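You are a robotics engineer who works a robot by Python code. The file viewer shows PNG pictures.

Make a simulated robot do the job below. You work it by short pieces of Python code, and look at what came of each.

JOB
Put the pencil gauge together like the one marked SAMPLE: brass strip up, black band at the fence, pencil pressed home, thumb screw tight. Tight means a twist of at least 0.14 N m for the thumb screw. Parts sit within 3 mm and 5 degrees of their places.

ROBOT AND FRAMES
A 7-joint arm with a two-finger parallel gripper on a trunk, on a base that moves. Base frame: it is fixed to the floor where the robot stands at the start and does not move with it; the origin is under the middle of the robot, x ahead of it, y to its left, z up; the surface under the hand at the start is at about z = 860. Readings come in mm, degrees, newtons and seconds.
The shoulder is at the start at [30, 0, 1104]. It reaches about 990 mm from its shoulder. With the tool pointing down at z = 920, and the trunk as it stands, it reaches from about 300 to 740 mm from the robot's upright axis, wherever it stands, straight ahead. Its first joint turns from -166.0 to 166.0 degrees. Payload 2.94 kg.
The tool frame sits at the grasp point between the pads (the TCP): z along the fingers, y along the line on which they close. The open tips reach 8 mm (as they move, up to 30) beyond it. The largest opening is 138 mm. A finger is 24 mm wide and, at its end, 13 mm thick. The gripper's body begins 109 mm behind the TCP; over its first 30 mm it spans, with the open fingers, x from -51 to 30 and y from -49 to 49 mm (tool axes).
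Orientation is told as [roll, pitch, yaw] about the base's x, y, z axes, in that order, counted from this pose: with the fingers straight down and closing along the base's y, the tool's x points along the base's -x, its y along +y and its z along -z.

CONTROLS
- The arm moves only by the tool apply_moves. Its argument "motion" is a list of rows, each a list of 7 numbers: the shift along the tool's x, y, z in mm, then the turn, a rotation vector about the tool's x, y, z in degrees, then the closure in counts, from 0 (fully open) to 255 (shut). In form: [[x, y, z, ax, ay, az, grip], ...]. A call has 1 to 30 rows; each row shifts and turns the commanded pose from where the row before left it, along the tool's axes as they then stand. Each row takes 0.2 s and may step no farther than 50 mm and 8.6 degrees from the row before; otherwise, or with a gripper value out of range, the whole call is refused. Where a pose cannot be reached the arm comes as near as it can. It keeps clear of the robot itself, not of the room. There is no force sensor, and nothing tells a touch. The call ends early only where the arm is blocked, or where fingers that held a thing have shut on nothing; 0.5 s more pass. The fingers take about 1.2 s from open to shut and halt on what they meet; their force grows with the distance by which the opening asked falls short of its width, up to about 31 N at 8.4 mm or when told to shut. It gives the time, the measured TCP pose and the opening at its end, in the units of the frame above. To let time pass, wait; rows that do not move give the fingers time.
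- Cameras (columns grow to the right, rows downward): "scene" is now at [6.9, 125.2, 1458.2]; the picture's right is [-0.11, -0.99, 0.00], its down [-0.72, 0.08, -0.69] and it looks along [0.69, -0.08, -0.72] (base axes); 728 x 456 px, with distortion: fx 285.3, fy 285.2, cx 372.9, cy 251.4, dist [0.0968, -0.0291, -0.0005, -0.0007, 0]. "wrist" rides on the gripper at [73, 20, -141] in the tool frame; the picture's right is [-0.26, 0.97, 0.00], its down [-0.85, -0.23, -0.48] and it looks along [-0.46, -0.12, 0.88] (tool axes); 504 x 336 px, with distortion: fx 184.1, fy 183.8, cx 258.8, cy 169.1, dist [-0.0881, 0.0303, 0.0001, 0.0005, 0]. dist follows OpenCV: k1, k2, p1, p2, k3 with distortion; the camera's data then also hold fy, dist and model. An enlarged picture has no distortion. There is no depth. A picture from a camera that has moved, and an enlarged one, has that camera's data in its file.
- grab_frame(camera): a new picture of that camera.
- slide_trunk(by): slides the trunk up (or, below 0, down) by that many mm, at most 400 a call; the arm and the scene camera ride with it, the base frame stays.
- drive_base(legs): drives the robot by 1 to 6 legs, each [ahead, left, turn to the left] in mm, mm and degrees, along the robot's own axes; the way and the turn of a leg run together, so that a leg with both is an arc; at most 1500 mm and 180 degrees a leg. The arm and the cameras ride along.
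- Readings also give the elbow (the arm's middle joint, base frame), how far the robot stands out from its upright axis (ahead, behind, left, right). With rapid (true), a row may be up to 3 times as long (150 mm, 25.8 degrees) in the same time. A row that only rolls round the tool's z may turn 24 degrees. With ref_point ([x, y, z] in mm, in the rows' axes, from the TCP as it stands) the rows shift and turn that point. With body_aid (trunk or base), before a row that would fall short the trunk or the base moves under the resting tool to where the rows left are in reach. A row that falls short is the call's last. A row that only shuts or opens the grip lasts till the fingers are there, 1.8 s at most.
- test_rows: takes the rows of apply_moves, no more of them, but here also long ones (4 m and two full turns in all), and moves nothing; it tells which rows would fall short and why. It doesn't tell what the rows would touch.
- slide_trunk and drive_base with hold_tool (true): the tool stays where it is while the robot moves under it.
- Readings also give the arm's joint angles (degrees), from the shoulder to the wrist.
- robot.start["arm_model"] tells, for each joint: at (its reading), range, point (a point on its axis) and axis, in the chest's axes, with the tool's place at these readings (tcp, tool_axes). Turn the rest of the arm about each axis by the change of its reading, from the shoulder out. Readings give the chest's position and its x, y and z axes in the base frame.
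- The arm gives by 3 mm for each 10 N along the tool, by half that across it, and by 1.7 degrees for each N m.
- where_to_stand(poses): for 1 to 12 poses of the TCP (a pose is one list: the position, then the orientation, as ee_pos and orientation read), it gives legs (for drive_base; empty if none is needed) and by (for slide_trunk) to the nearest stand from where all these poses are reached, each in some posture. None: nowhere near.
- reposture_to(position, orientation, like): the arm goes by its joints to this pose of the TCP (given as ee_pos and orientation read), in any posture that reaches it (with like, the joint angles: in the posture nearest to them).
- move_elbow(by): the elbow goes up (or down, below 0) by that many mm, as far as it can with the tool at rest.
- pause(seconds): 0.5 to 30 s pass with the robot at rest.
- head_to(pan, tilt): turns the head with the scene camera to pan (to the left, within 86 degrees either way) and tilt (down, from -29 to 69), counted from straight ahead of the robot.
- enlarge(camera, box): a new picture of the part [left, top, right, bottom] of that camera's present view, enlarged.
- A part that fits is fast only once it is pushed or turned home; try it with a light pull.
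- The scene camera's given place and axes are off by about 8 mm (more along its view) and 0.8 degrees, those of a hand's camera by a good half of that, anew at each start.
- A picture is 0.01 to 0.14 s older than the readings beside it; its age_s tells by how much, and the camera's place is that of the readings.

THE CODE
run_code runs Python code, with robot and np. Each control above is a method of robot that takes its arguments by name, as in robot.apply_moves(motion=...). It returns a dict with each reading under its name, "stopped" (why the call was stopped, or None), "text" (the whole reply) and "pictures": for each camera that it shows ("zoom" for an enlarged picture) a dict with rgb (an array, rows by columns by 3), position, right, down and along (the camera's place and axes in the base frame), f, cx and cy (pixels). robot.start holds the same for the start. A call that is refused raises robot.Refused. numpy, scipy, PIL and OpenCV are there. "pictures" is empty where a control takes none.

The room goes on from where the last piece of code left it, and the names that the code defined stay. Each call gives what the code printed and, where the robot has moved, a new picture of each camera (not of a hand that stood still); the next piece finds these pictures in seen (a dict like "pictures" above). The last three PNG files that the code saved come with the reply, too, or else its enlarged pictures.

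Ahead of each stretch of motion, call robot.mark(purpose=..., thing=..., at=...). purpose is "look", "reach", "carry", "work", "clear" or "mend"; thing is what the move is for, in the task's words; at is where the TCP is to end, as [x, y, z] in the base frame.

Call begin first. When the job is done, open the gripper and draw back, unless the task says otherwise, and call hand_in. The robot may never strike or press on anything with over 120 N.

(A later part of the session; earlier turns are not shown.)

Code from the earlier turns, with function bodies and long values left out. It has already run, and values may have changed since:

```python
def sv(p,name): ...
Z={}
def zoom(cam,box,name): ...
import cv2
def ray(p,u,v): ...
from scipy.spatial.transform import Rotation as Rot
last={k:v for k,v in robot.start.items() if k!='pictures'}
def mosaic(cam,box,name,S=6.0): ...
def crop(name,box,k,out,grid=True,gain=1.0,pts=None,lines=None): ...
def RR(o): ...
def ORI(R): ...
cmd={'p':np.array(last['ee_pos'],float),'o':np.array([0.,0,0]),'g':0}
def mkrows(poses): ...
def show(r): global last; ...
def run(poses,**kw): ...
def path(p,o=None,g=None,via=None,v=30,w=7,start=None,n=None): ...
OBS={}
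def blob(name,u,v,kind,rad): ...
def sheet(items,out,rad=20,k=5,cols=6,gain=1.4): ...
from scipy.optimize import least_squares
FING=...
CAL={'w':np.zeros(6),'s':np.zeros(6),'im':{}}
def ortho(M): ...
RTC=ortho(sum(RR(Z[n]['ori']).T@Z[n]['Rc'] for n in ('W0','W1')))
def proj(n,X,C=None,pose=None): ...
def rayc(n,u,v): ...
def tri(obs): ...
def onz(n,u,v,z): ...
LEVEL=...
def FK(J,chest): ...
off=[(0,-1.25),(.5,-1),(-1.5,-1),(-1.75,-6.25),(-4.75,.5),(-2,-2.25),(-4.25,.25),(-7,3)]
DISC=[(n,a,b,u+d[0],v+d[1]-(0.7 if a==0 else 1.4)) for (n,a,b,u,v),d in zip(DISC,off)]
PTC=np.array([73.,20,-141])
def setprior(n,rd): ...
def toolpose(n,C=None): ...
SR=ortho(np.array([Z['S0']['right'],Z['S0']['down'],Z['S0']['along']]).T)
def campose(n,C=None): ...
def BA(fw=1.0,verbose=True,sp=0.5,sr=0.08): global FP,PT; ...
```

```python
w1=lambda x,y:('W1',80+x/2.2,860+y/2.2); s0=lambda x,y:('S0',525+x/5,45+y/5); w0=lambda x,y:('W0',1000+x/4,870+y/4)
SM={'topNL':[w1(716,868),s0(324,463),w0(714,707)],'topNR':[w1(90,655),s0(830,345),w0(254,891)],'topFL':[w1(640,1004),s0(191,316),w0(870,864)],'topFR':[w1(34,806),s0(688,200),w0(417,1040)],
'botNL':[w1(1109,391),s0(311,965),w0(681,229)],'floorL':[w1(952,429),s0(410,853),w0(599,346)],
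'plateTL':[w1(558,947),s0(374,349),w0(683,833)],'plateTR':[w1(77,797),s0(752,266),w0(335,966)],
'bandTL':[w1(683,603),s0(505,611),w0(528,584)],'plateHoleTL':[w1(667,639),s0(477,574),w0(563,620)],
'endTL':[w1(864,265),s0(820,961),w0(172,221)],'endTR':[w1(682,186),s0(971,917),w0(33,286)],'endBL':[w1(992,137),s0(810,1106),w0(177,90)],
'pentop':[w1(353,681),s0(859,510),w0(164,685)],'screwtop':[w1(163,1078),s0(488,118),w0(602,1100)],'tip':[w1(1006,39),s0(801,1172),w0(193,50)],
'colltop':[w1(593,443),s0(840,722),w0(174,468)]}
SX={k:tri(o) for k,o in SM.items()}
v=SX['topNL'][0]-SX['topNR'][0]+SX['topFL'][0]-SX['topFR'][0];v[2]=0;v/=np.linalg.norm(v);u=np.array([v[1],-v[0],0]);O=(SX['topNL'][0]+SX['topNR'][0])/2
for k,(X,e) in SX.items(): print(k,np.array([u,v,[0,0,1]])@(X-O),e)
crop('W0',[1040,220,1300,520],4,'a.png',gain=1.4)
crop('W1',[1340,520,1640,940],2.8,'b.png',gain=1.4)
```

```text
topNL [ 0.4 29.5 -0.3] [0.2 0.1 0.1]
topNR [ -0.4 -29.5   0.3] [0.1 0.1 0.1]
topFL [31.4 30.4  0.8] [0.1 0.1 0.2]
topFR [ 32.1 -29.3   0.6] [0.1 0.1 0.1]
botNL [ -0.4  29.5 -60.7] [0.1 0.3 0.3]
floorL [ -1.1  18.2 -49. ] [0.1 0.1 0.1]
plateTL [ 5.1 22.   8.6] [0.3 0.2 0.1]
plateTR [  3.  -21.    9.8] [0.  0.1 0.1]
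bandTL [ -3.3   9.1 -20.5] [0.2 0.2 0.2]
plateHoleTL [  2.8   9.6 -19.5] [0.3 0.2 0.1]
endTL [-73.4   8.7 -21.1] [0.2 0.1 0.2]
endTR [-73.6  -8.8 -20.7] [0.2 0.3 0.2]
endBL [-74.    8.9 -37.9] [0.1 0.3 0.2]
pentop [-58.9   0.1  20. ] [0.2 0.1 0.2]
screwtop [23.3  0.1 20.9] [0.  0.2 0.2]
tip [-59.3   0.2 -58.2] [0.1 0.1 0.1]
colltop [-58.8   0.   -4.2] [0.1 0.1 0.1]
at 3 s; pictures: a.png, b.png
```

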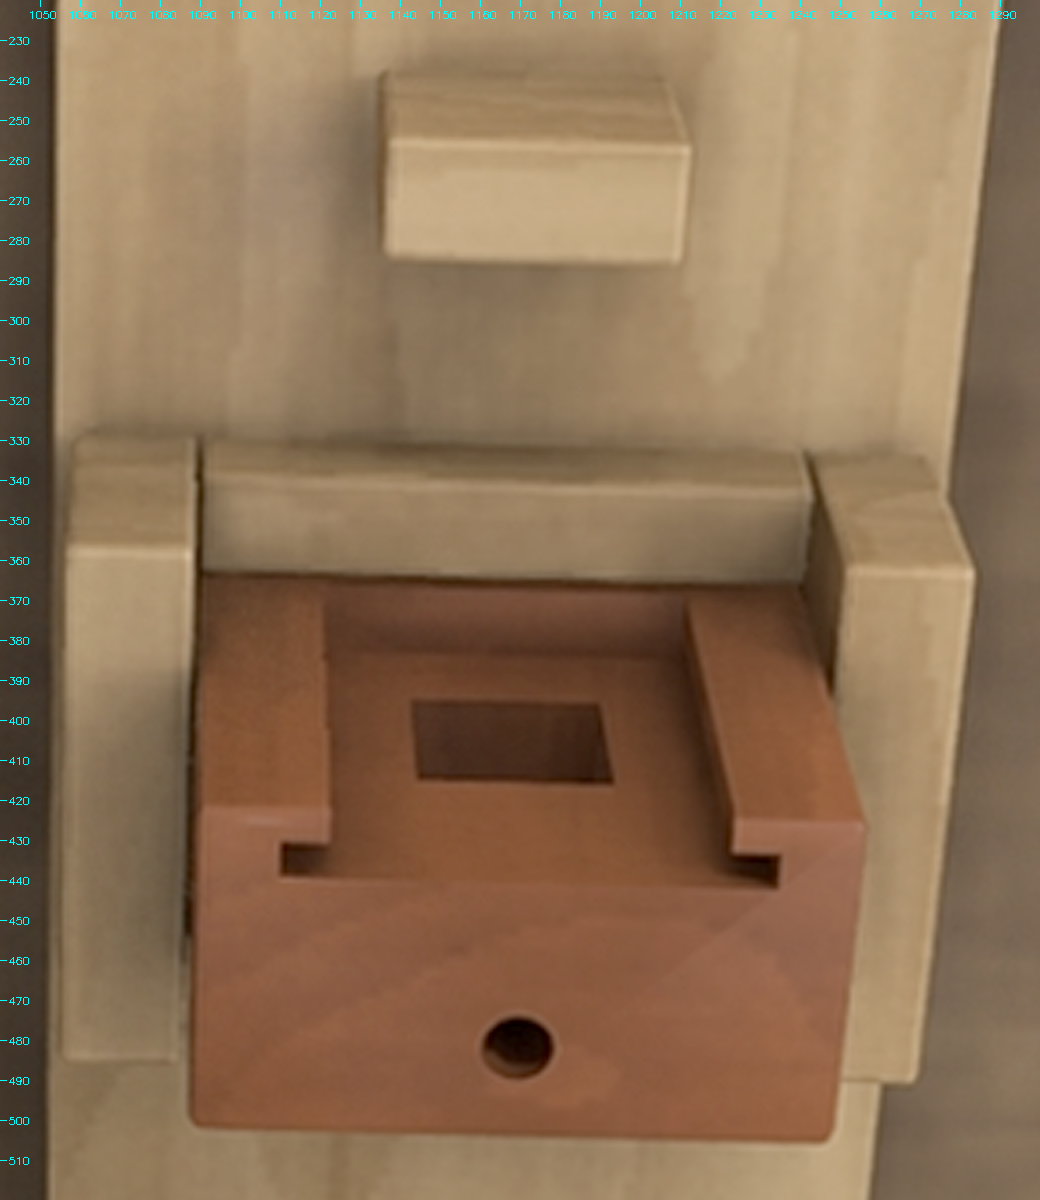

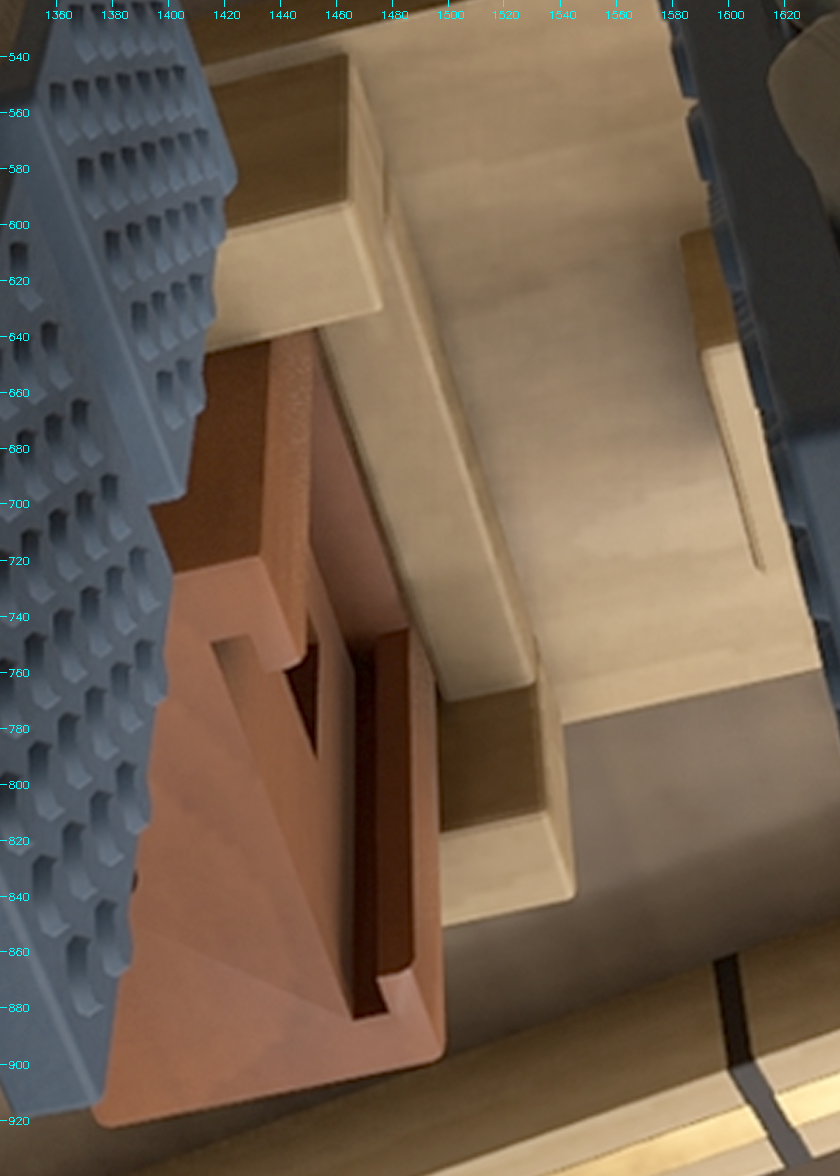

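```python
a0=lambda x,y:(1040+x/4,220+y/4); a1=lambda x,y:(1340+x/2.8,520+y/2.8); as0=lambda x,y:(410+x/4,490+y/4)
N={('tFR','W0'):a0(280,877),('tNR','W0'):a0(281,842),('tFL','W0'):a0(778,888),('tNL','W0'):a0(780.5,855),
('tFR','W1'):a1(211,642),('tNR','W1'):a1(248,634),('tFL','W1'):a1(353,1020),('tNL','W1'):a1(389,1013),
('tFR','S0'):as0(649,338),('tNR','S0'):as0(646,358),('tFL','S0'):as0(250,282),('tNL','S0'):as0(243,301),
('qTL','S0'):as0(367,431),('qTR','S0'):as0(529,453),('qBL','S0'):as0(368,542),('qBR','S0'):as0(526,565),
('qTL','W0'):a0(614,784),('qTR','W0'):a0(417,779),('qBL','W0'):a0(600,705),('qBR','W0'):a0(412,700),('qTL','W1'):a1(317,761)}
OBS.update(N);LEVEL+=[['tFR','tNR','tFL','tNL','fhole'],['qTL','qTR'],['qBL','qBR']]
BA(verbose=False)
def yawof(a,b): d=a-b;return np.degrees(np.arctan2(-d[0],d[1]))
with np.printoptions(precision=2):
    for a,b in [('tFL','tFR'),('tNL','tNR'),('qTL','qTR'),('qBL','qBR'),('ptL','ptR'),('slotNL','slotNR'),('hs1','hs2'),('hFL','hFR')]:
        print(a,(PT[a]+PT[b])/2,'w %.2f yaw %.2f'%(np.linalg.norm(PT[a]-PT[b]),yawof(PT[a],PT[b])))
    print('slot thick',np.linalg.norm(PT['tFL']-PT['tNL']),np.linalg.norm(PT['tFR']-PT['tNR']))
    tp,R=toolpose('W1');print(tp,ORI(R),PT['bar'],R.T@(PT['bar']-tp))
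    print('plate thick',np.linalg.norm(onz('W1',1398,277.5,943)-onz('W1',1412.3,274,943)))
```

```text
w [-1.68 -3.52 10.18 -0.24 -0.56  0.3 ] +- [0.25 0.37 0.83 0.09 0.08 0.05] 
s [ 7.61  1.75 -3.05 -0.3   0.08 -0.49] +- [1.28 1.21 2.1  0.09 0.11 0.1 ] 
fp [12.03  0.51 13.66 14.13 36.66 13.76 15.09 76.87  7.93 29.28] cost 27.862078452672243
S0 rms 0.23  []
W0 rms 0.26 [ 0.22  0.11 -0.    0.01 -0.02  0.15] []
W1 rms 0.17 [-0.2  -0.06  0.01 -0.   -0.   -0.17] []
finger res [ 0.09  2.78  0.63 -1.64 -0.19  0.16  0.51  1.02  0.69 -1.89  1.11 -2.49] 
disc res [ 0.38  0.58 -0.49 -0.59  0.29 -0.5  -0.43  0.47 -0.34  0.1   0.33  0.48 -0.54 -0.29  0.14 -0.03]
tFL [536.03  59.29 931.66] w 44.80 yaw -17.05
tNL [532.83  60.23 931.71] w 44.86 yaw -16.99
qTL [536.04  59.26 910.69] w 18.53 yaw -16.77
qBL [536.35  59.27 892.17] w 18.40 yaw -17.07
ptL [472.97 -36.93 943.71] w 43.86 yaw -17.13
slotNL [473.13 -37.11 903.5 ] w 46.85 yaw -17.03
hs1 [542.33 -58.1  903.9 ] w 48.22 yaw -16.91
hFL [589.99 -72.4  903.28] w 63.80 yaw -17.00
slot thick 3.3644048614432456 3.3174037804572656
[ 469.01  -28.5  1010.91] [ 0.1  -0.19 72.99] [473.4  -37.15 945.25] [ 7.21 -6.85 65.63]
plate thick 2.6401321933997632
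at 3 s; pictures: none, as the robot has not moved
```

```python
robot.mark(purpose='reach',thing='brass face plate',at=[475,-37.7,966.5])
r=run(path([475.0,-37.65,967.6],None,218,via=[[475,-37.65,995]],v=12))
def snap(name,box):
    mosaic('wrist',box,name);setprior(name,last)
snap('W2',[110,90,350,260])
im=Z['W2']['rgb'];crop('W2',[0,0,im.shape[1],im.shape[0]],0.8,'a.png',gain=1.3)
```

```text
t 5.0 ee [474.8, -37.2, 967.2] ori [0.1, 0.1, 73.0] gap 19.5 stop None | cmd [475.  -37.6 967.6] [ 0.  0. 73.] 218.0 
  J [-4.2, 19.7, -10.8, 109.3, 4.6, 51.5, -81.9] chest [0.3, 0.1, 1104.0] [2.8, -0.6, -0.0]
W2 16 (1083, 1527, 3)
W2 ee [474.8, -37.2, 967.2] fk [474.6 -37.9 967.9] cam [475.4 -37.7 968.4] ori [0.09, 0.08, 73.0]
at 5 s; pictures: scene, wrist, a.png
```

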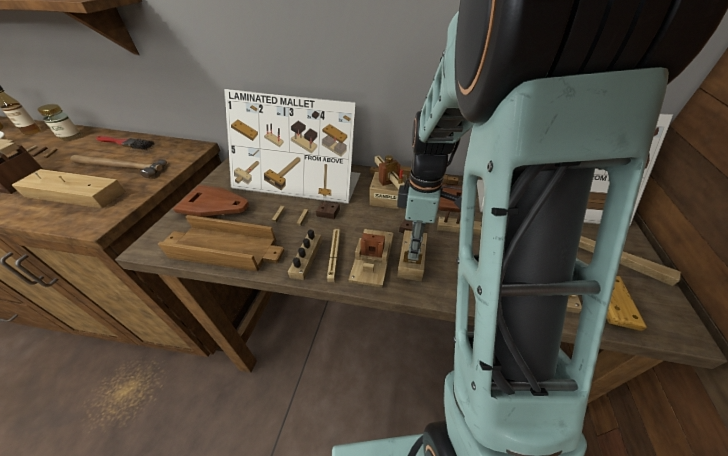

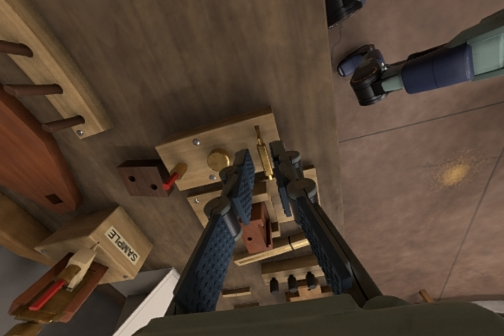

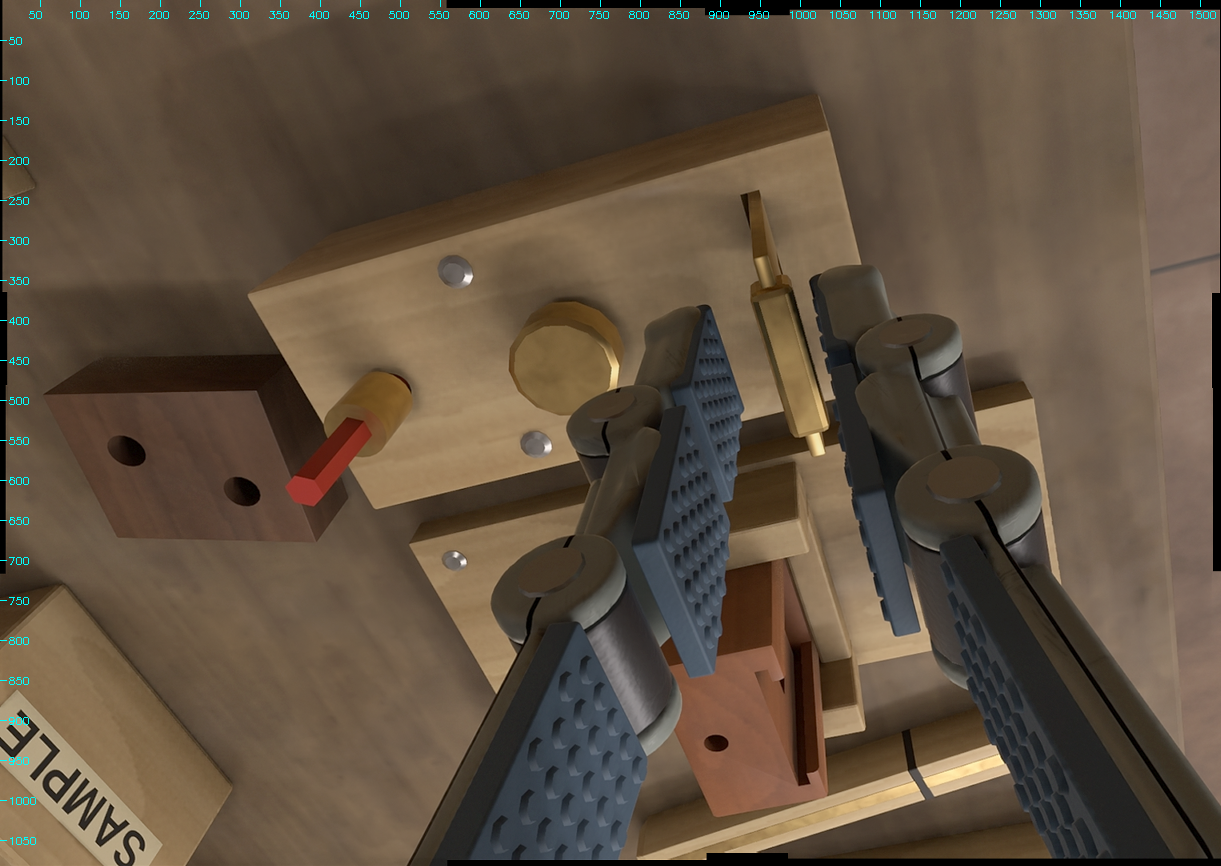

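```python
def match(k,n,ref,rmm=5,srch=14):
    X=PT[k];uv=proj(n,X);h,w=Z[n]['rgb'].shape[:2]
    Q=X+np.array([[-1,-1,0],[1,-1,0],[1,1,0],[-1,1,0]])*5.
    a=proj(ref,Q)-proj(ref,X)+np.array(OBS[k,ref]);b=proj(n,Q)-uv
    rad=int(np.clip(np.abs(b).max()*rmm/5*0.8,8,30));R2=rad+srch
    if not(R2<uv[0]<w-R2 and R2<uv[1]<h-R2): return None
    H=cv2.getPerspectiveTransform(a.astype(np.float32),(b+rad).astype(np.float32))
    T=cv2.warpPerspective(Z[ref]['rgb'],H,(2*rad+1,2*rad+1),flags=cv2.INTER_CUBIC).astype(np.float32)
    I=cv2.warpAffine(Z[n]['rgb'],np.array([[1,0,R2-uv[0]],[0,1,R2-uv[1]]]),(2*R2+1,2*R2+1),flags=cv2.INTER_CUBIC).astype(np.float32)
    def ft(x):
        x=cv2.GaussianBlur(np.log(x+10),(0,0),0.8)
        if k in SCREWS: return np.clip(x[...,2]-x[...,0],-9,-0.18)
        return x
    m=cv2.matchTemplate(ft(I),ft(T),cv2.TM_CCOEFF_NORMED);y,x=np.unravel_index(m.argmax(),m.shape)
    if x in(0,2*srch) or y in(0,2*srch): return None
    sub=lambda a,b,c:0.5*(a-c)/(a-2*b+c)
    return uv+np.array([x-srch+sub(*m[y,x-1:x+2]),y-srch+sub(*m[y-1:y+2,x])]),m.max()
SCREWS={'js1','js2','hs1','hs2','ss1','ps'}
MOV={'bar','ptL','ptR'};NOAUTO={'l1','l2','l3','l4','tip','qTL','qTR','qBL','qBR'}
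def pnp(n,obs,sp=1.0,sr=0.08):
    X=np.array([PT[k] for k in obs]);uv=np.array(list(obs.values()))
    def f(e): return np.r_[((proj(n,X,{**CAL,'im':{n:e}})-uv)/0.6).ravel(),e[:3]/sp,e[3:]/sr]
    s=least_squares(f,np.zeros(6),loss='soft_l1');CAL['im'][n]=s.x
    return dict(zip(obs,proj(n,X)-uv))
def locate(n,skip=(),thr=0.85,extra={}):
    obs={}
    for k in PT:
        if k in MOV or k in NOAUTO or k in skip: continue
        refs=[m for kk,m in OBS if kk==k and m!=n and Z[m]['cam']=='wrist']
        if not refs: continue
        dv=lambda m:(campose(m)[0]-PT[k])/np.linalg.norm(campose(m)[0]-PT[k])
        ref=max(refs,key=lambda m:dv(m)@dv(n));q=match(k,n,ref,rmm=2.5 if k[0]=='t' or k[:4]=='slot' else 6)
        if q and q[1]>thr: obs[k]=q[0]
    obs.update(extra)
    e=pnp(n,obs)
    while max(np.hypot(*x) for x in e.values())>2 and len(obs)>3:
        obs.pop(max(e,key=lambda k:np.hypot(*e[k])));e=pnp(n,obs)
    for k in [k for k in OBS if k[1]==n]: OBS.pop(k)
    for k,uv in obs.items(): OBS[k,n]=tuple(uv)
    tp,R=toolpose(n)
    with np.printoptions(precision=2): print(n,'tool',tp,ORI(R),'minus cmd',tp-Z[n]['cmd'][0],'\n ',{k:x.round(1).tolist() for k,x in e.items()})
locate('W2')
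tp,R=toolpose('W2');print(R.T@(PT['bar']-tp))
sheet([(k,n,*uv) for (k,n),uv in OBS.items() if n=='W2']+[(k,'W2',*proj('W2',PT[k])) for k in ('ptL','ptR')],'a.png',rad=25,k=4)
```

```text
W2 tool [475.06 -38.9  966.37] [ 0.    0.08 73.16] minus cmd [ 0.06 -1.25 -1.23] 
  {'d1': [-0.4, 0.0], 'd2': [-0.0, -0.0], 'fhole': [0.2, 0.2], 'hFL': [-0.5, 0.9], 'hFR': [0.0, 0.1], 'hs1': [0.4, -0.2], 'hs2': [0.0, -0.3], 'jFR': [0.2, 0.4], 'js2': [0.5, -0.0], 'slotFR': [-0.3, 0.0], 'slotNR': [0.1, 0.1], 'tFL': [-0.1, -0.2], 'tFR': [-0.0, -0.2], 'tNL': [-0.3, 0.1], 'tNR': [0.1, -0.3]}
[-1.2  2.1 21.1]
at 5 s; pictures: a.png
```

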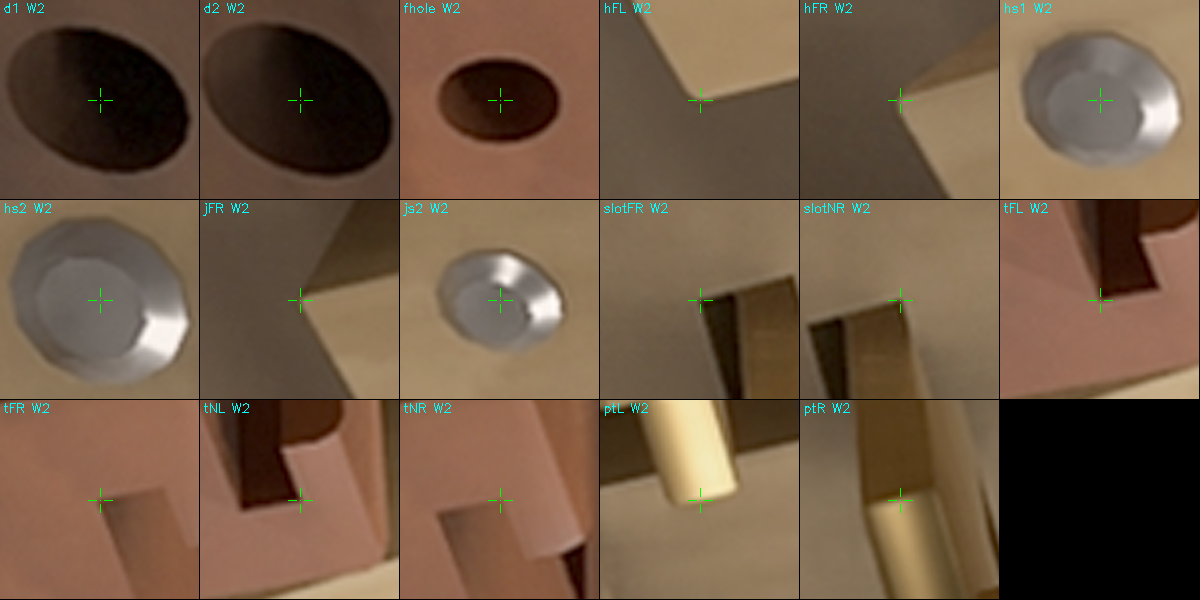

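```python
r=run([(cmd['p'],cmd['o'],255)])
snap('W3',[150,100,320,250]);locate('W3')
im=Z['W3']['rgb'];crop('W3',[450,100,1000,700],2,'a.png',gain=1.3)
```

```text
t 5.8 ee [474.7, -37.3, 967.1] ori [0.0, 0.1, 73.0] gap 8.2 stop None | cmd [475.  -37.6 967.6] [ 0.  0. 73.] 255 
  J [-4.2, 19.7, -10.8, 109.3, 4.6, 51.5, -81.9] chest [0.3, -0.0, 1104.0] [2.8, -0.6, -0.0]
W3 9 (938, 1069, 3)
W3 ee [474.7, -37.3, 967.1] fk [474.6 -38.  967.9] cam [475.4 -37.8 968.4] ori [0.05, 0.08, 73.01]
W3 tool [474.98 -38.88 966.45] [ 0.04  0.09 73.14] minus cmd [-0.02 -1.23 -1.15] 
  {'hFL': [-0.5, 0.9], 'hs1': [0.0, -0.0], 'hs2': [-0.3, 0.1], 'jFR': [0.1, 0.3], 'js1': [0.5, 0.5], 'js2': [0.2, -0.0], 'slotFR': [1.0, -0.0], 'slotNR': [-0.1, 0.0], 'tFL': [0.4, -0.7], 'tNL': [-0.2, -0.2], 'tNR': [-1.4, -1.1]}
at 6 s; pictures: scene, wrist, a.png
```

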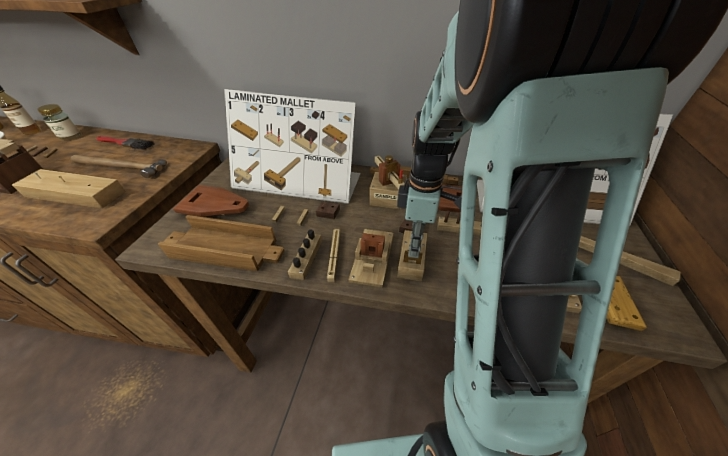

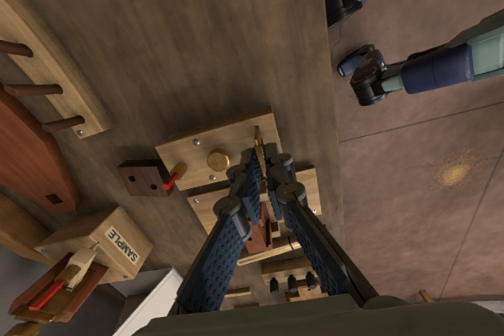

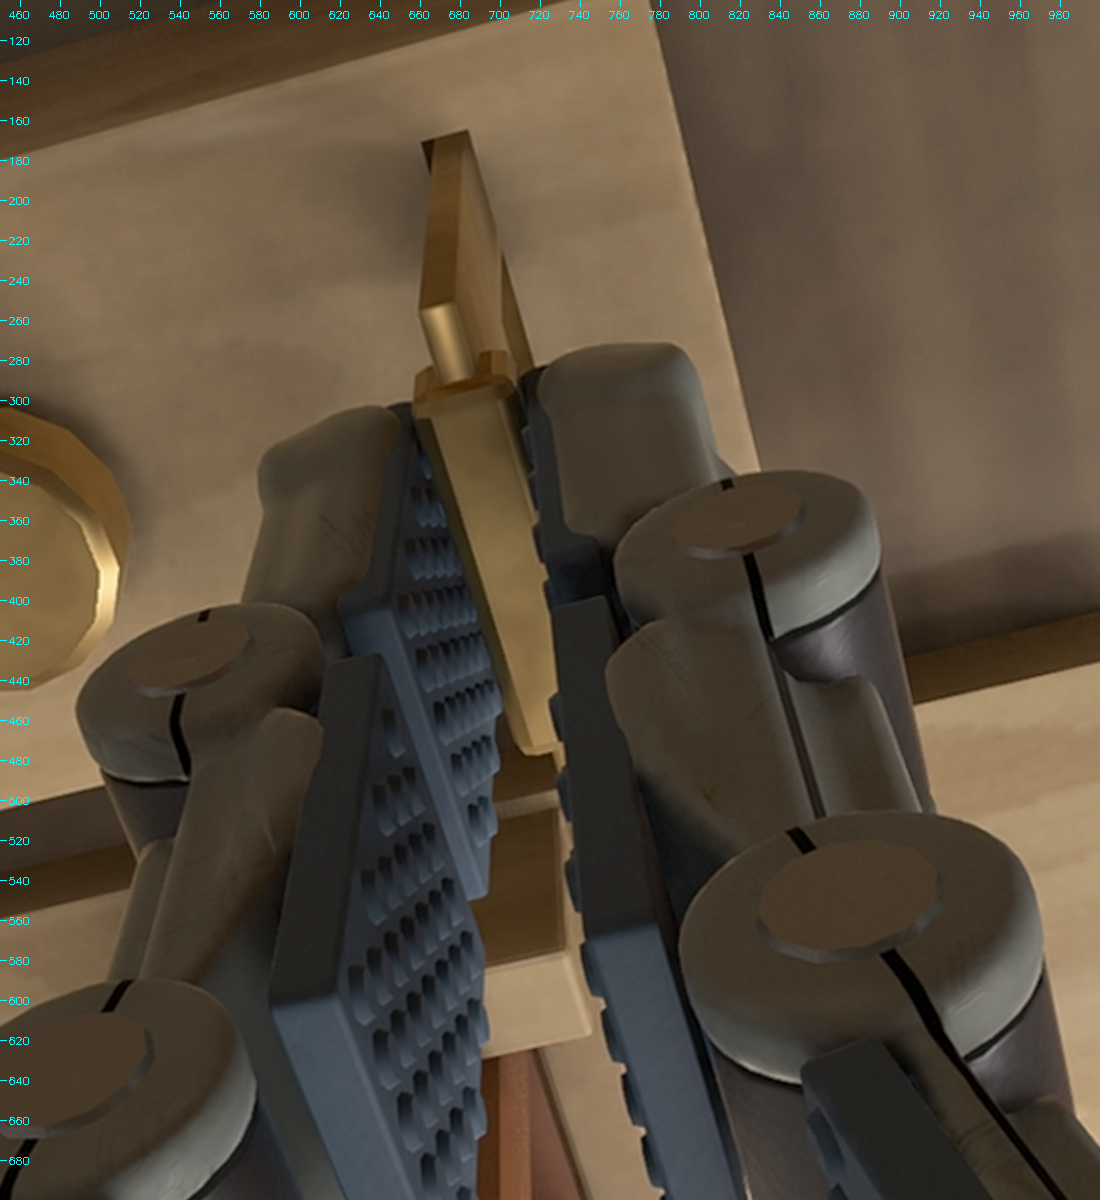

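```python
robot.mark(purpose='carry',thing='brass face plate',at=[534.1,58.6,1019.5])
p0=cmd['p'].copy();o=cmd['o']
ps=[(p0+[0,0,dz],o,255) for dz in (4,12,23,36)]
ps+=path([534.1,59.2,1021],o,255,via=[p0+[0,0,85],[534.1,59.2,1050]],v=18,start=ps[-1])
r=run(ps)
snap('W4',[130,50,350,240]);locate('W4')
mosaic('scene',[315,200,435,275],'S4')
im=Z['W4']['rgb'];crop('W4',[0,0,im.shape[1],im.shape[0]],0.8,'a.png',gain=1.3)
crop('S4',[200,30,500,360],3,'b.png',gain=1.3)
```

```text
t 9.2 ee [533.4, 58.7, 1021.4] ori [0.1, 0.1, 73.0] gap 8.2 stop None | cmd [ 534.1   59.2 1021. ] [ 0.  0. 73.] 255.0 
  J [-11.9, 24.3, -6.9, 92.1, 3.1, 63.9, -68.8] chest [0.5, -0.0, 1104.0] [2.8, -0.6, -0.0]
W4 12 (1207, 1420, 3)
W4 ee [533.4, 58.7, 1021.4] fk [ 534.1   58.7 1022.2] cam [ 533.3   58.8 1022.1] ori [0.03, 0.1, 73.03]
W4 tool [ 534.25   58.74 1021.15] [ 0.06  0.12 73.15] minus cmd [ 0.15 -0.46  0.15] 
  {'d1': [-0.1, 0.2], 'e2': [0.5, 0.0], 'fhole': [0.2, -0.2], 'hFL': [-0.1, 1.2], 'hs1': [-0.3, 0.1], 'jFR': [1.2, -1.1], 'js1': [-0.6, 0.9], 'js2': [-0.3, -0.3], 'slotFL': [0.2, -0.8], 'tFR': [0.0, 0.3], 'tNR': [-0.1, -0.1]}
S4 1 (453, 730, 3)
at 9 s; pictures: scene, wrist, a.png, b.png
```

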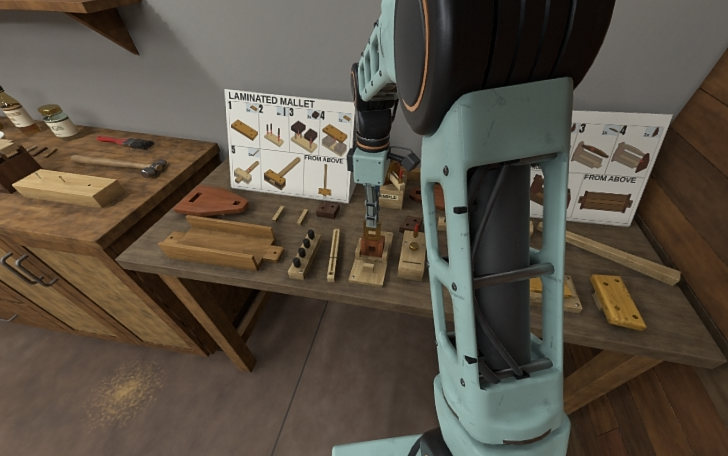

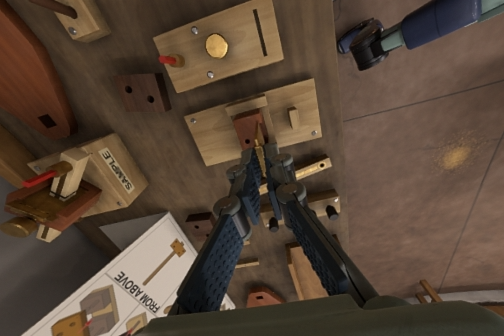

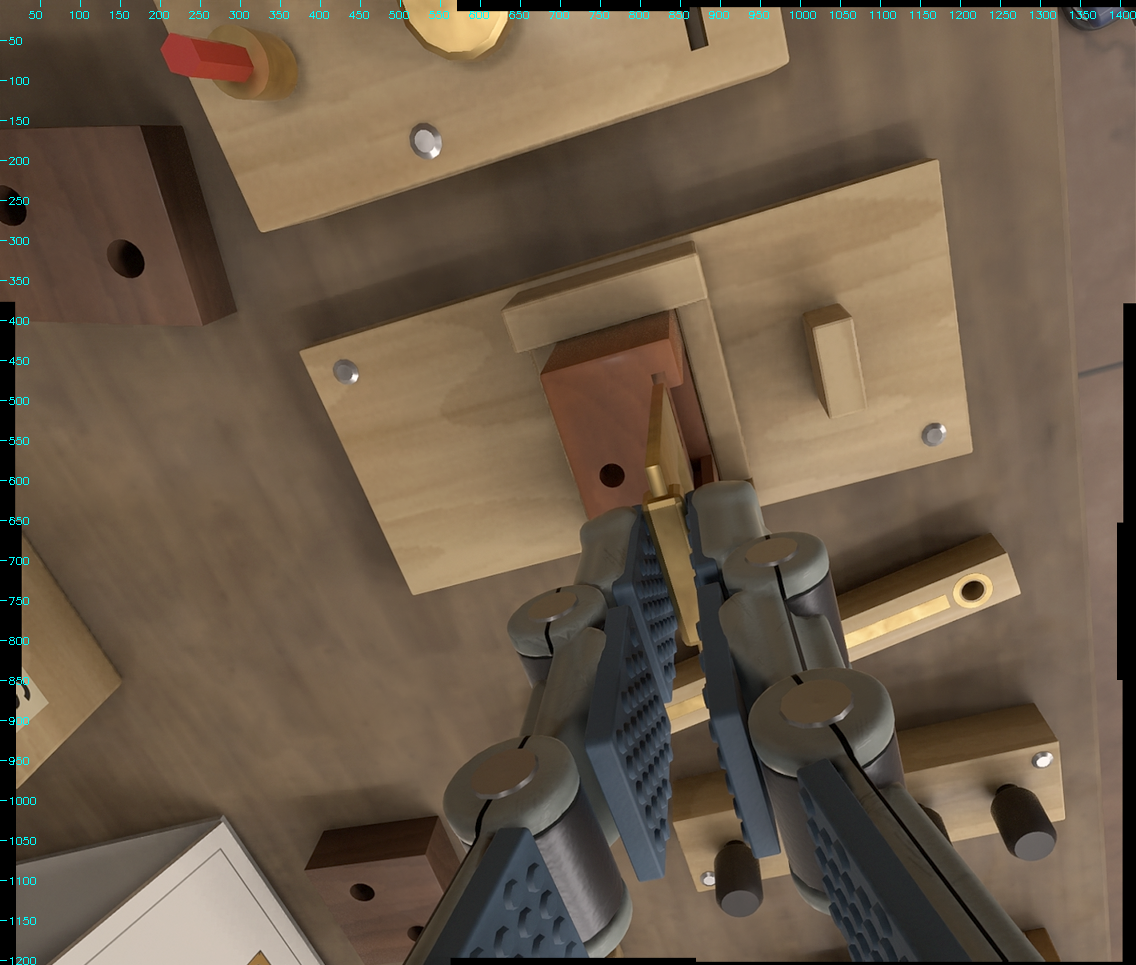

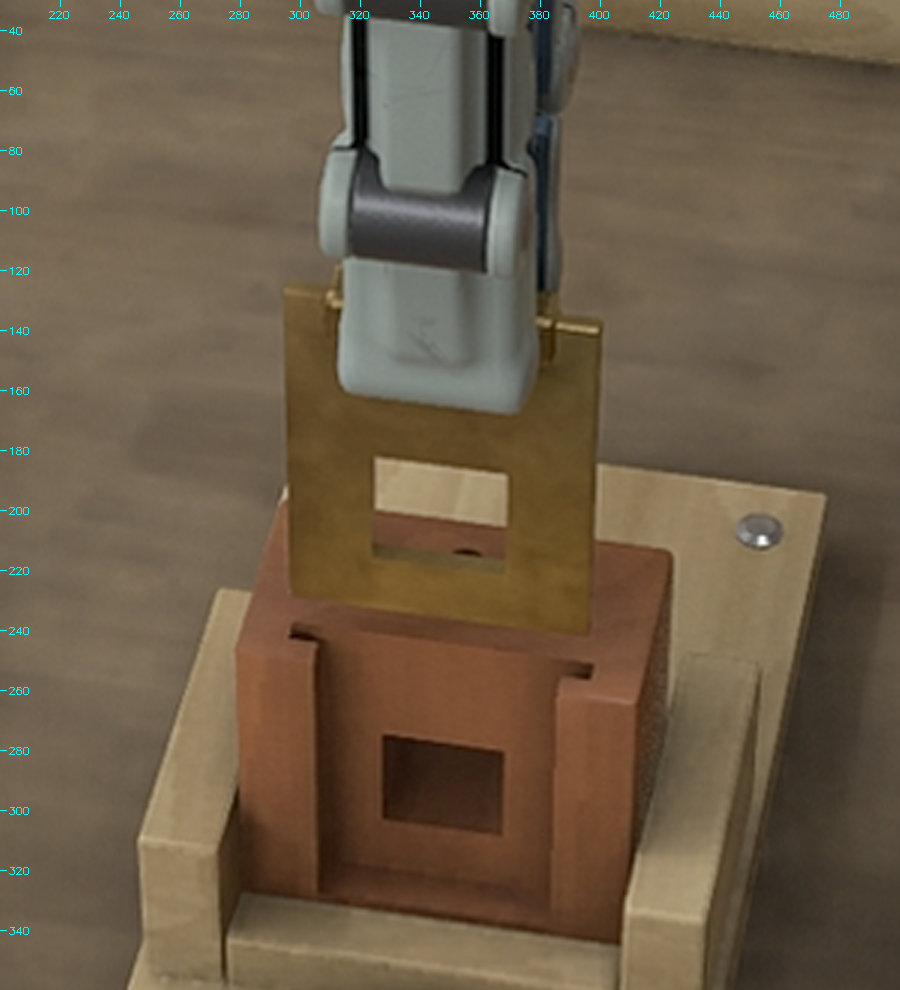

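```python
U=np.array([np.cos(np.radians(-17.02)),np.sin(np.radians(-17.02)),0]);V=np.array([-U[1],U[0],0]);EZ=np.array([0,0,1.]);JM=np.array([U,V,EZ])
SC=np.mean([PT[k] for k in('tFL','tFR','tNL','tNR')],0)
crop('W4',[790,450,910,630],7,'a.png',gain=1.5,pts=proj('W4',[PT[k] for k in('tFL','tFR','tNL','tNR')]))
crop('S4',[280,110,420,270],7,'b.png',gain=1.5,pts=proj('S4',[PT[k] for k in('tFL','tFR','tNL','tNR')]))
```

```text
at 9 s; pictures: a.png, b.png
```

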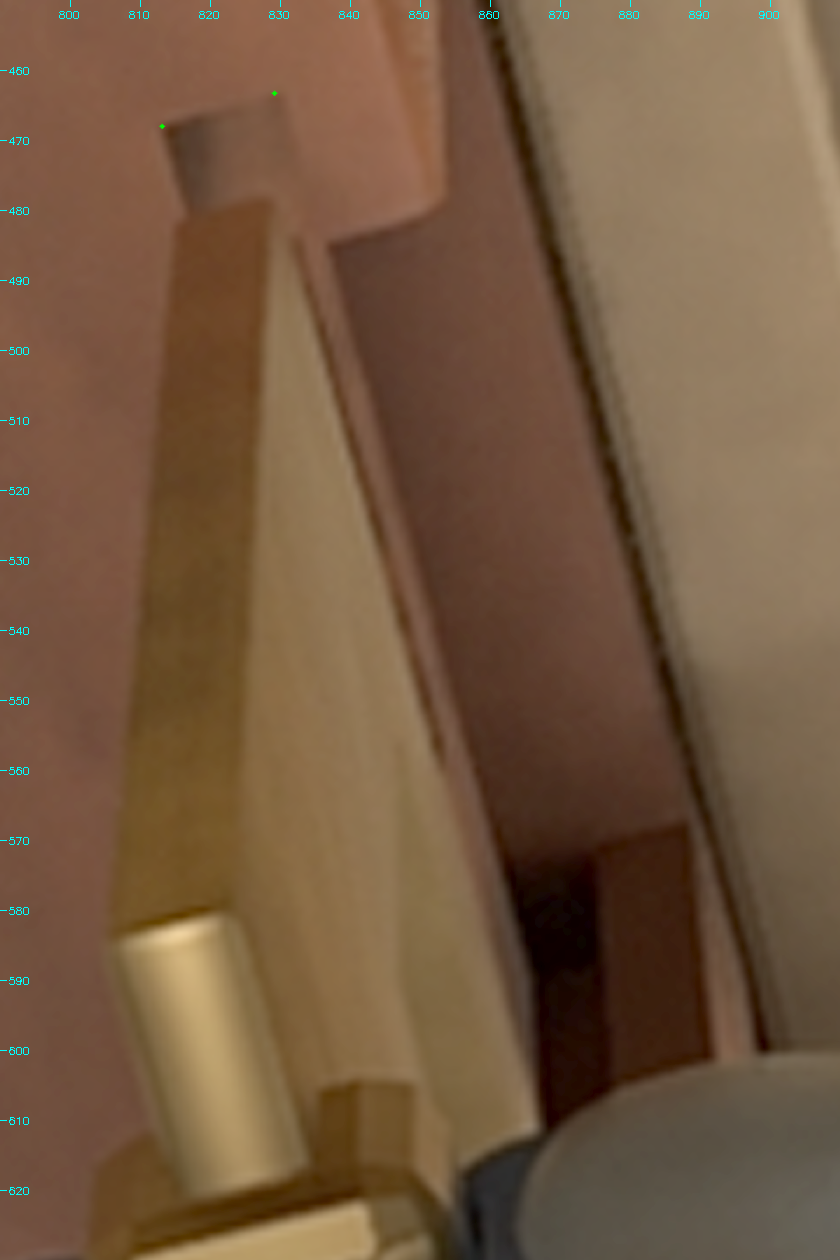

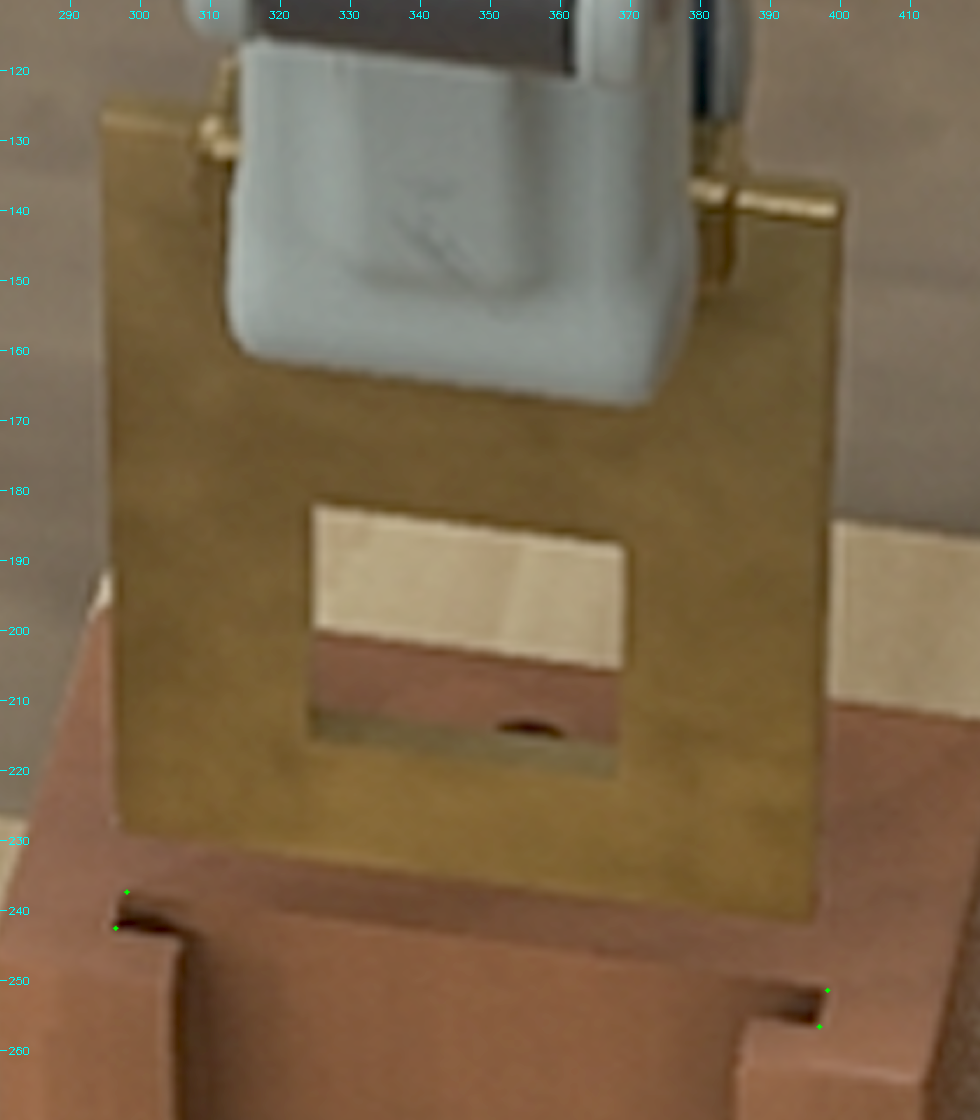

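```python
np.set_printoptions(precision=2)
J=lambda X:JM@(X-SC)
def onp(n,u,v,ax,val):
    o,d=rayc(n,u,v);return o+d*(val-J(o)[ax])/(JM[ax]@d)
X,e=tri([('W4',829.0,478.3),('S4',396.4,241.9)]);print('bot near R',J(X),e)
print('bot far R',J(onz('W4',815.3,481.9,X[2])),'front edge',J(onz('W4',867,611,X[2])))
print('bot near L',J(onp('S4',297.1,229,0,J(X)[0])))
T,e=tri([('W4',814.3,582.5),('S4',400.4,139)]);print('top R',J(T),e, J(onp('S4',294.7,125.5,0,J(T)[0])))
for k in('tFL','tFR','tNL','tNR'):print(k,J(PT[k]))
print(J(toolpose('W4')[0]))
print('floor',J(onp('S0',*as0(430,625),0,1.67)),J(onp('W0',*a0(500,655),0,1.67)))
```

```text
bot near R [ -1.5  -21.82   8.8 ] [0.11 0.11]
bot far R [  1.22 -21.74   8.8 ] front edge [-1.69  6.22  8.8 ]
bot near L [-1.5  22.02  8.19]
top R [  0.3  -21.62  66.  ] [0.19 0.19] [ 0.3  22.44 65.69]
tFL [ 1.68 22.42 -0.02]
tFR [  1.66 -22.39  -0.02]
tNL [-1.68 22.41  0.03]
tNR [ -1.66 -22.44   0.02]
[ 0.13 -1.03 89.47]
floor [  1.67   1.96 -51.57] [  1.67   0.06 -50.29]
at 9 s; pictures: none, as the robot has not moved
```

```python
robot.mark(purpose='carry',thing='brass face plate',at=[534.1,58.5,962.7])
def rel(du,dv,dz): return cmd['p']+du*U+dv*V+dz*EZ
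r=run(path(rel(.15,-.12,-7),v=4))
snap('W5',[170,70,330,170]);locate('W5')
mosaic('scene',[315,200,435,275],'S5')
print(J(toolpose('W5')[0]))
T4=[PT[k] for k in('tFL','tFR','tNL','tNR')]
c=proj('W5',PT['tFR']);crop('W5',[c[0]-30,c[1]-30,c[0]+90,c[1]+120],6,'a.png',gain=1.5,pts=proj('W5',T4))
crop('S5',[280,180,420,280],7,'b.png',gain=1.5,pts=proj('S5',T4))
```

```text
t 10.0 ee [535.9, 58.0, 1012.8] ori [0.1, 0.1, 73.0] gap 8.2 stop None | cmd [ 534.21   59.04 1014.  ] [ 0.  0. 73.] 255.0 
  J [-13.5, 25.1, -9.2, 92.4, 4.3, 62.9, -69.8] chest [0.4, -0.1, 1103.8] [2.8, -0.6, -0.0]
W5 6 (625, 1017, 3)
W5 ee [535.9, 58.0, 1012.8] fk [ 536.04   57.67 1014.09] cam [ 536.72   58.68 1013.5 ] ori [0.03, 0.07, 72.94]
W5 tool [ 535.76   58.06 1013.33] [ 0.05  0.06 73.06] minus cmd [ 1.56 -0.98 -0.67] 
  {'fhole': [0.6, -0.1], 'hFL': [-0.8, 1.3], 'jFR': [1.1, -0.6], 'js1': [0.1, 0.2], 'js2': [-0.1, 0.1], 'tNR': [-0.3, -0.3]}
S5 1 (453, 730, 3)
[ 1.77 -1.23 81.65]
at 10 s; pictures: scene, wrist, a.png, b.png
```

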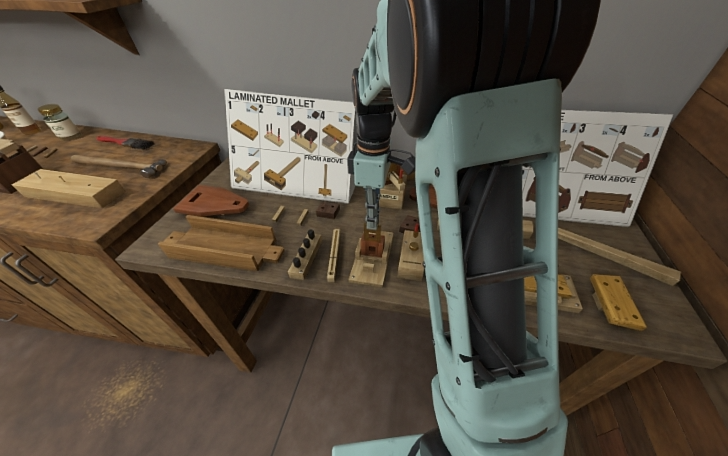

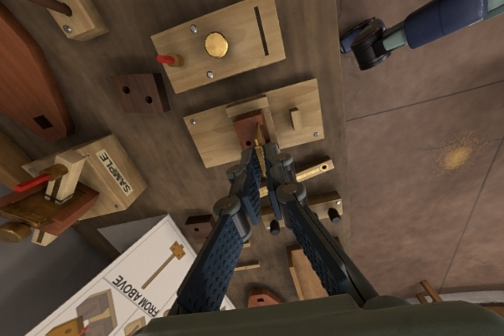

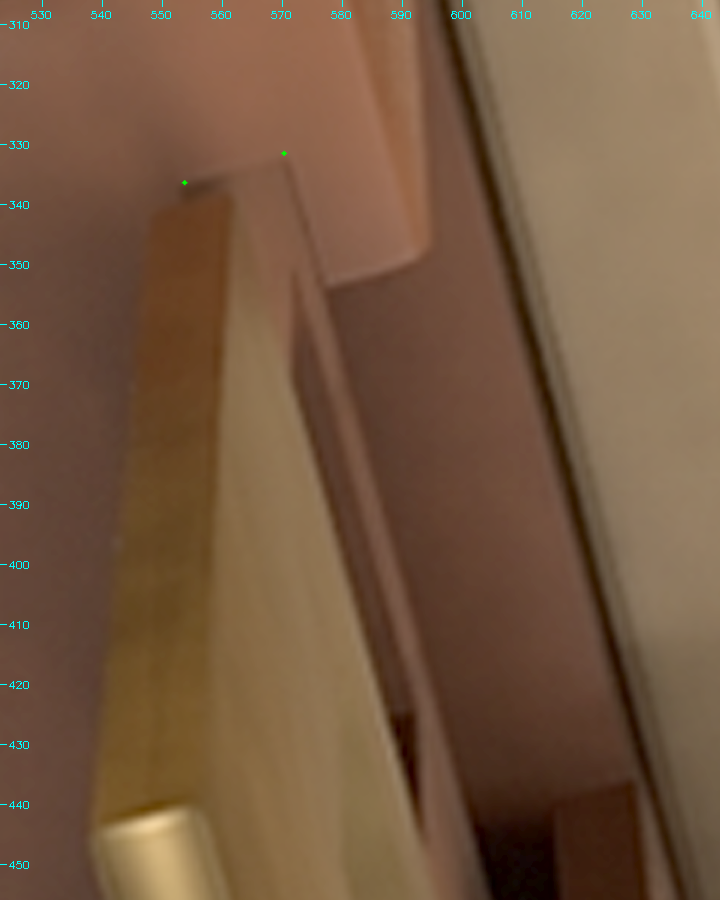

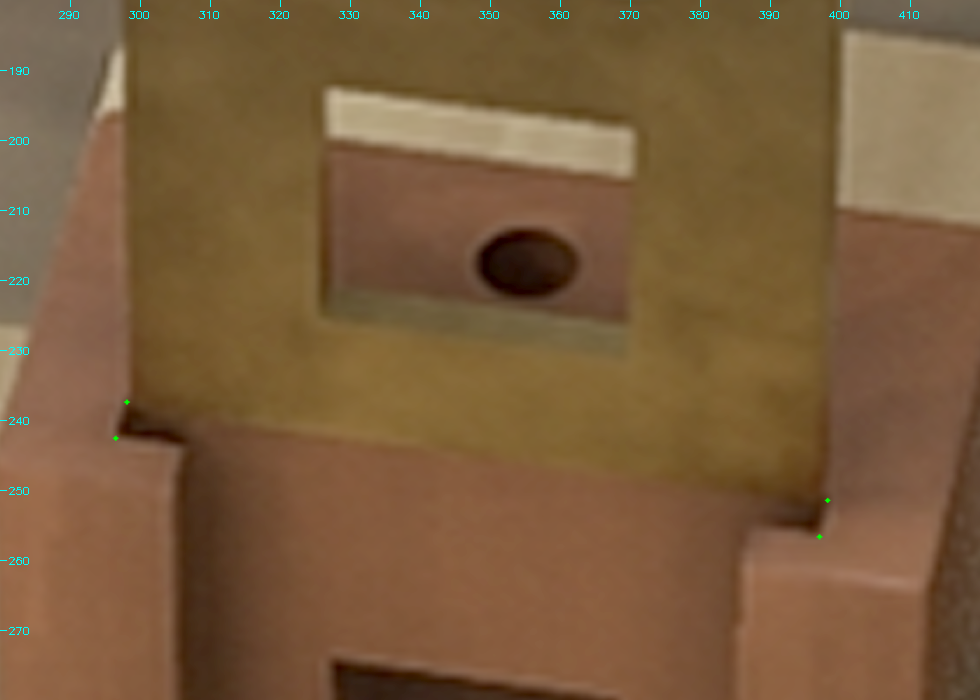

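```python
def chk(i,scene=True):
    w,s='W%d'%i,'S%d'%i
    snap(w,[170,70,330,170]);locate(w);print('tool in fence axes',J(toolpose(w)[0]))
    c=proj(w,PT['tFR']);crop(w,[c[0]-30,c[1]-30,c[0]+90,c[1]+120],6,'a.png',gain=1.5,pts=proj(w,T4))
    if scene: mosaic('scene',[315,200,435,275],s);crop(s,[270,170,430,350],5,'b.png',gain=1.5,pts=proj(s,T4))
r=run(path(rel(-1.5,0.05,0),n=1));chk(6)
```

```text
t 10.7 ee [533.4, 57.7, 1013.2] ori [0.1, 0.1, 73.0] gap 8.2 stop None | cmd [ 532.79   59.53 1014.  ] [ 0.  0. 73.] 255.0 
  J [-13.6, 24.9, -9.1, 92.8, 4.3, 62.8, -69.7] chest [0.4, -0.0, 1103.8] [2.8, -0.6, -0.0]
W6 6 (625, 1017, 3)
W6 ee [533.4, 57.7, 1013.2] fk [ 533.83   59.21 1013.53] cam [ 534.93   58.06 1013.95] ori [0.1, 0.09, 73.04]
W6 tool [ 534.84   58.49 1013.23] [ 0.06  0.09 73.04] minus cmd [ 2.05 -1.04 -0.77] 
  {'fhole': [0.2, -0.0], 'jFR': [0.4, -0.3], 'js1': [-0.2, -0.1], 'js2': [-0.8, 0.5]}
tool in fence axes [ 0.76 -1.1  81.55]
S6 1 (453, 730, 3)
at 11 s; pictures: scene, wrist, a.png, b.png
```

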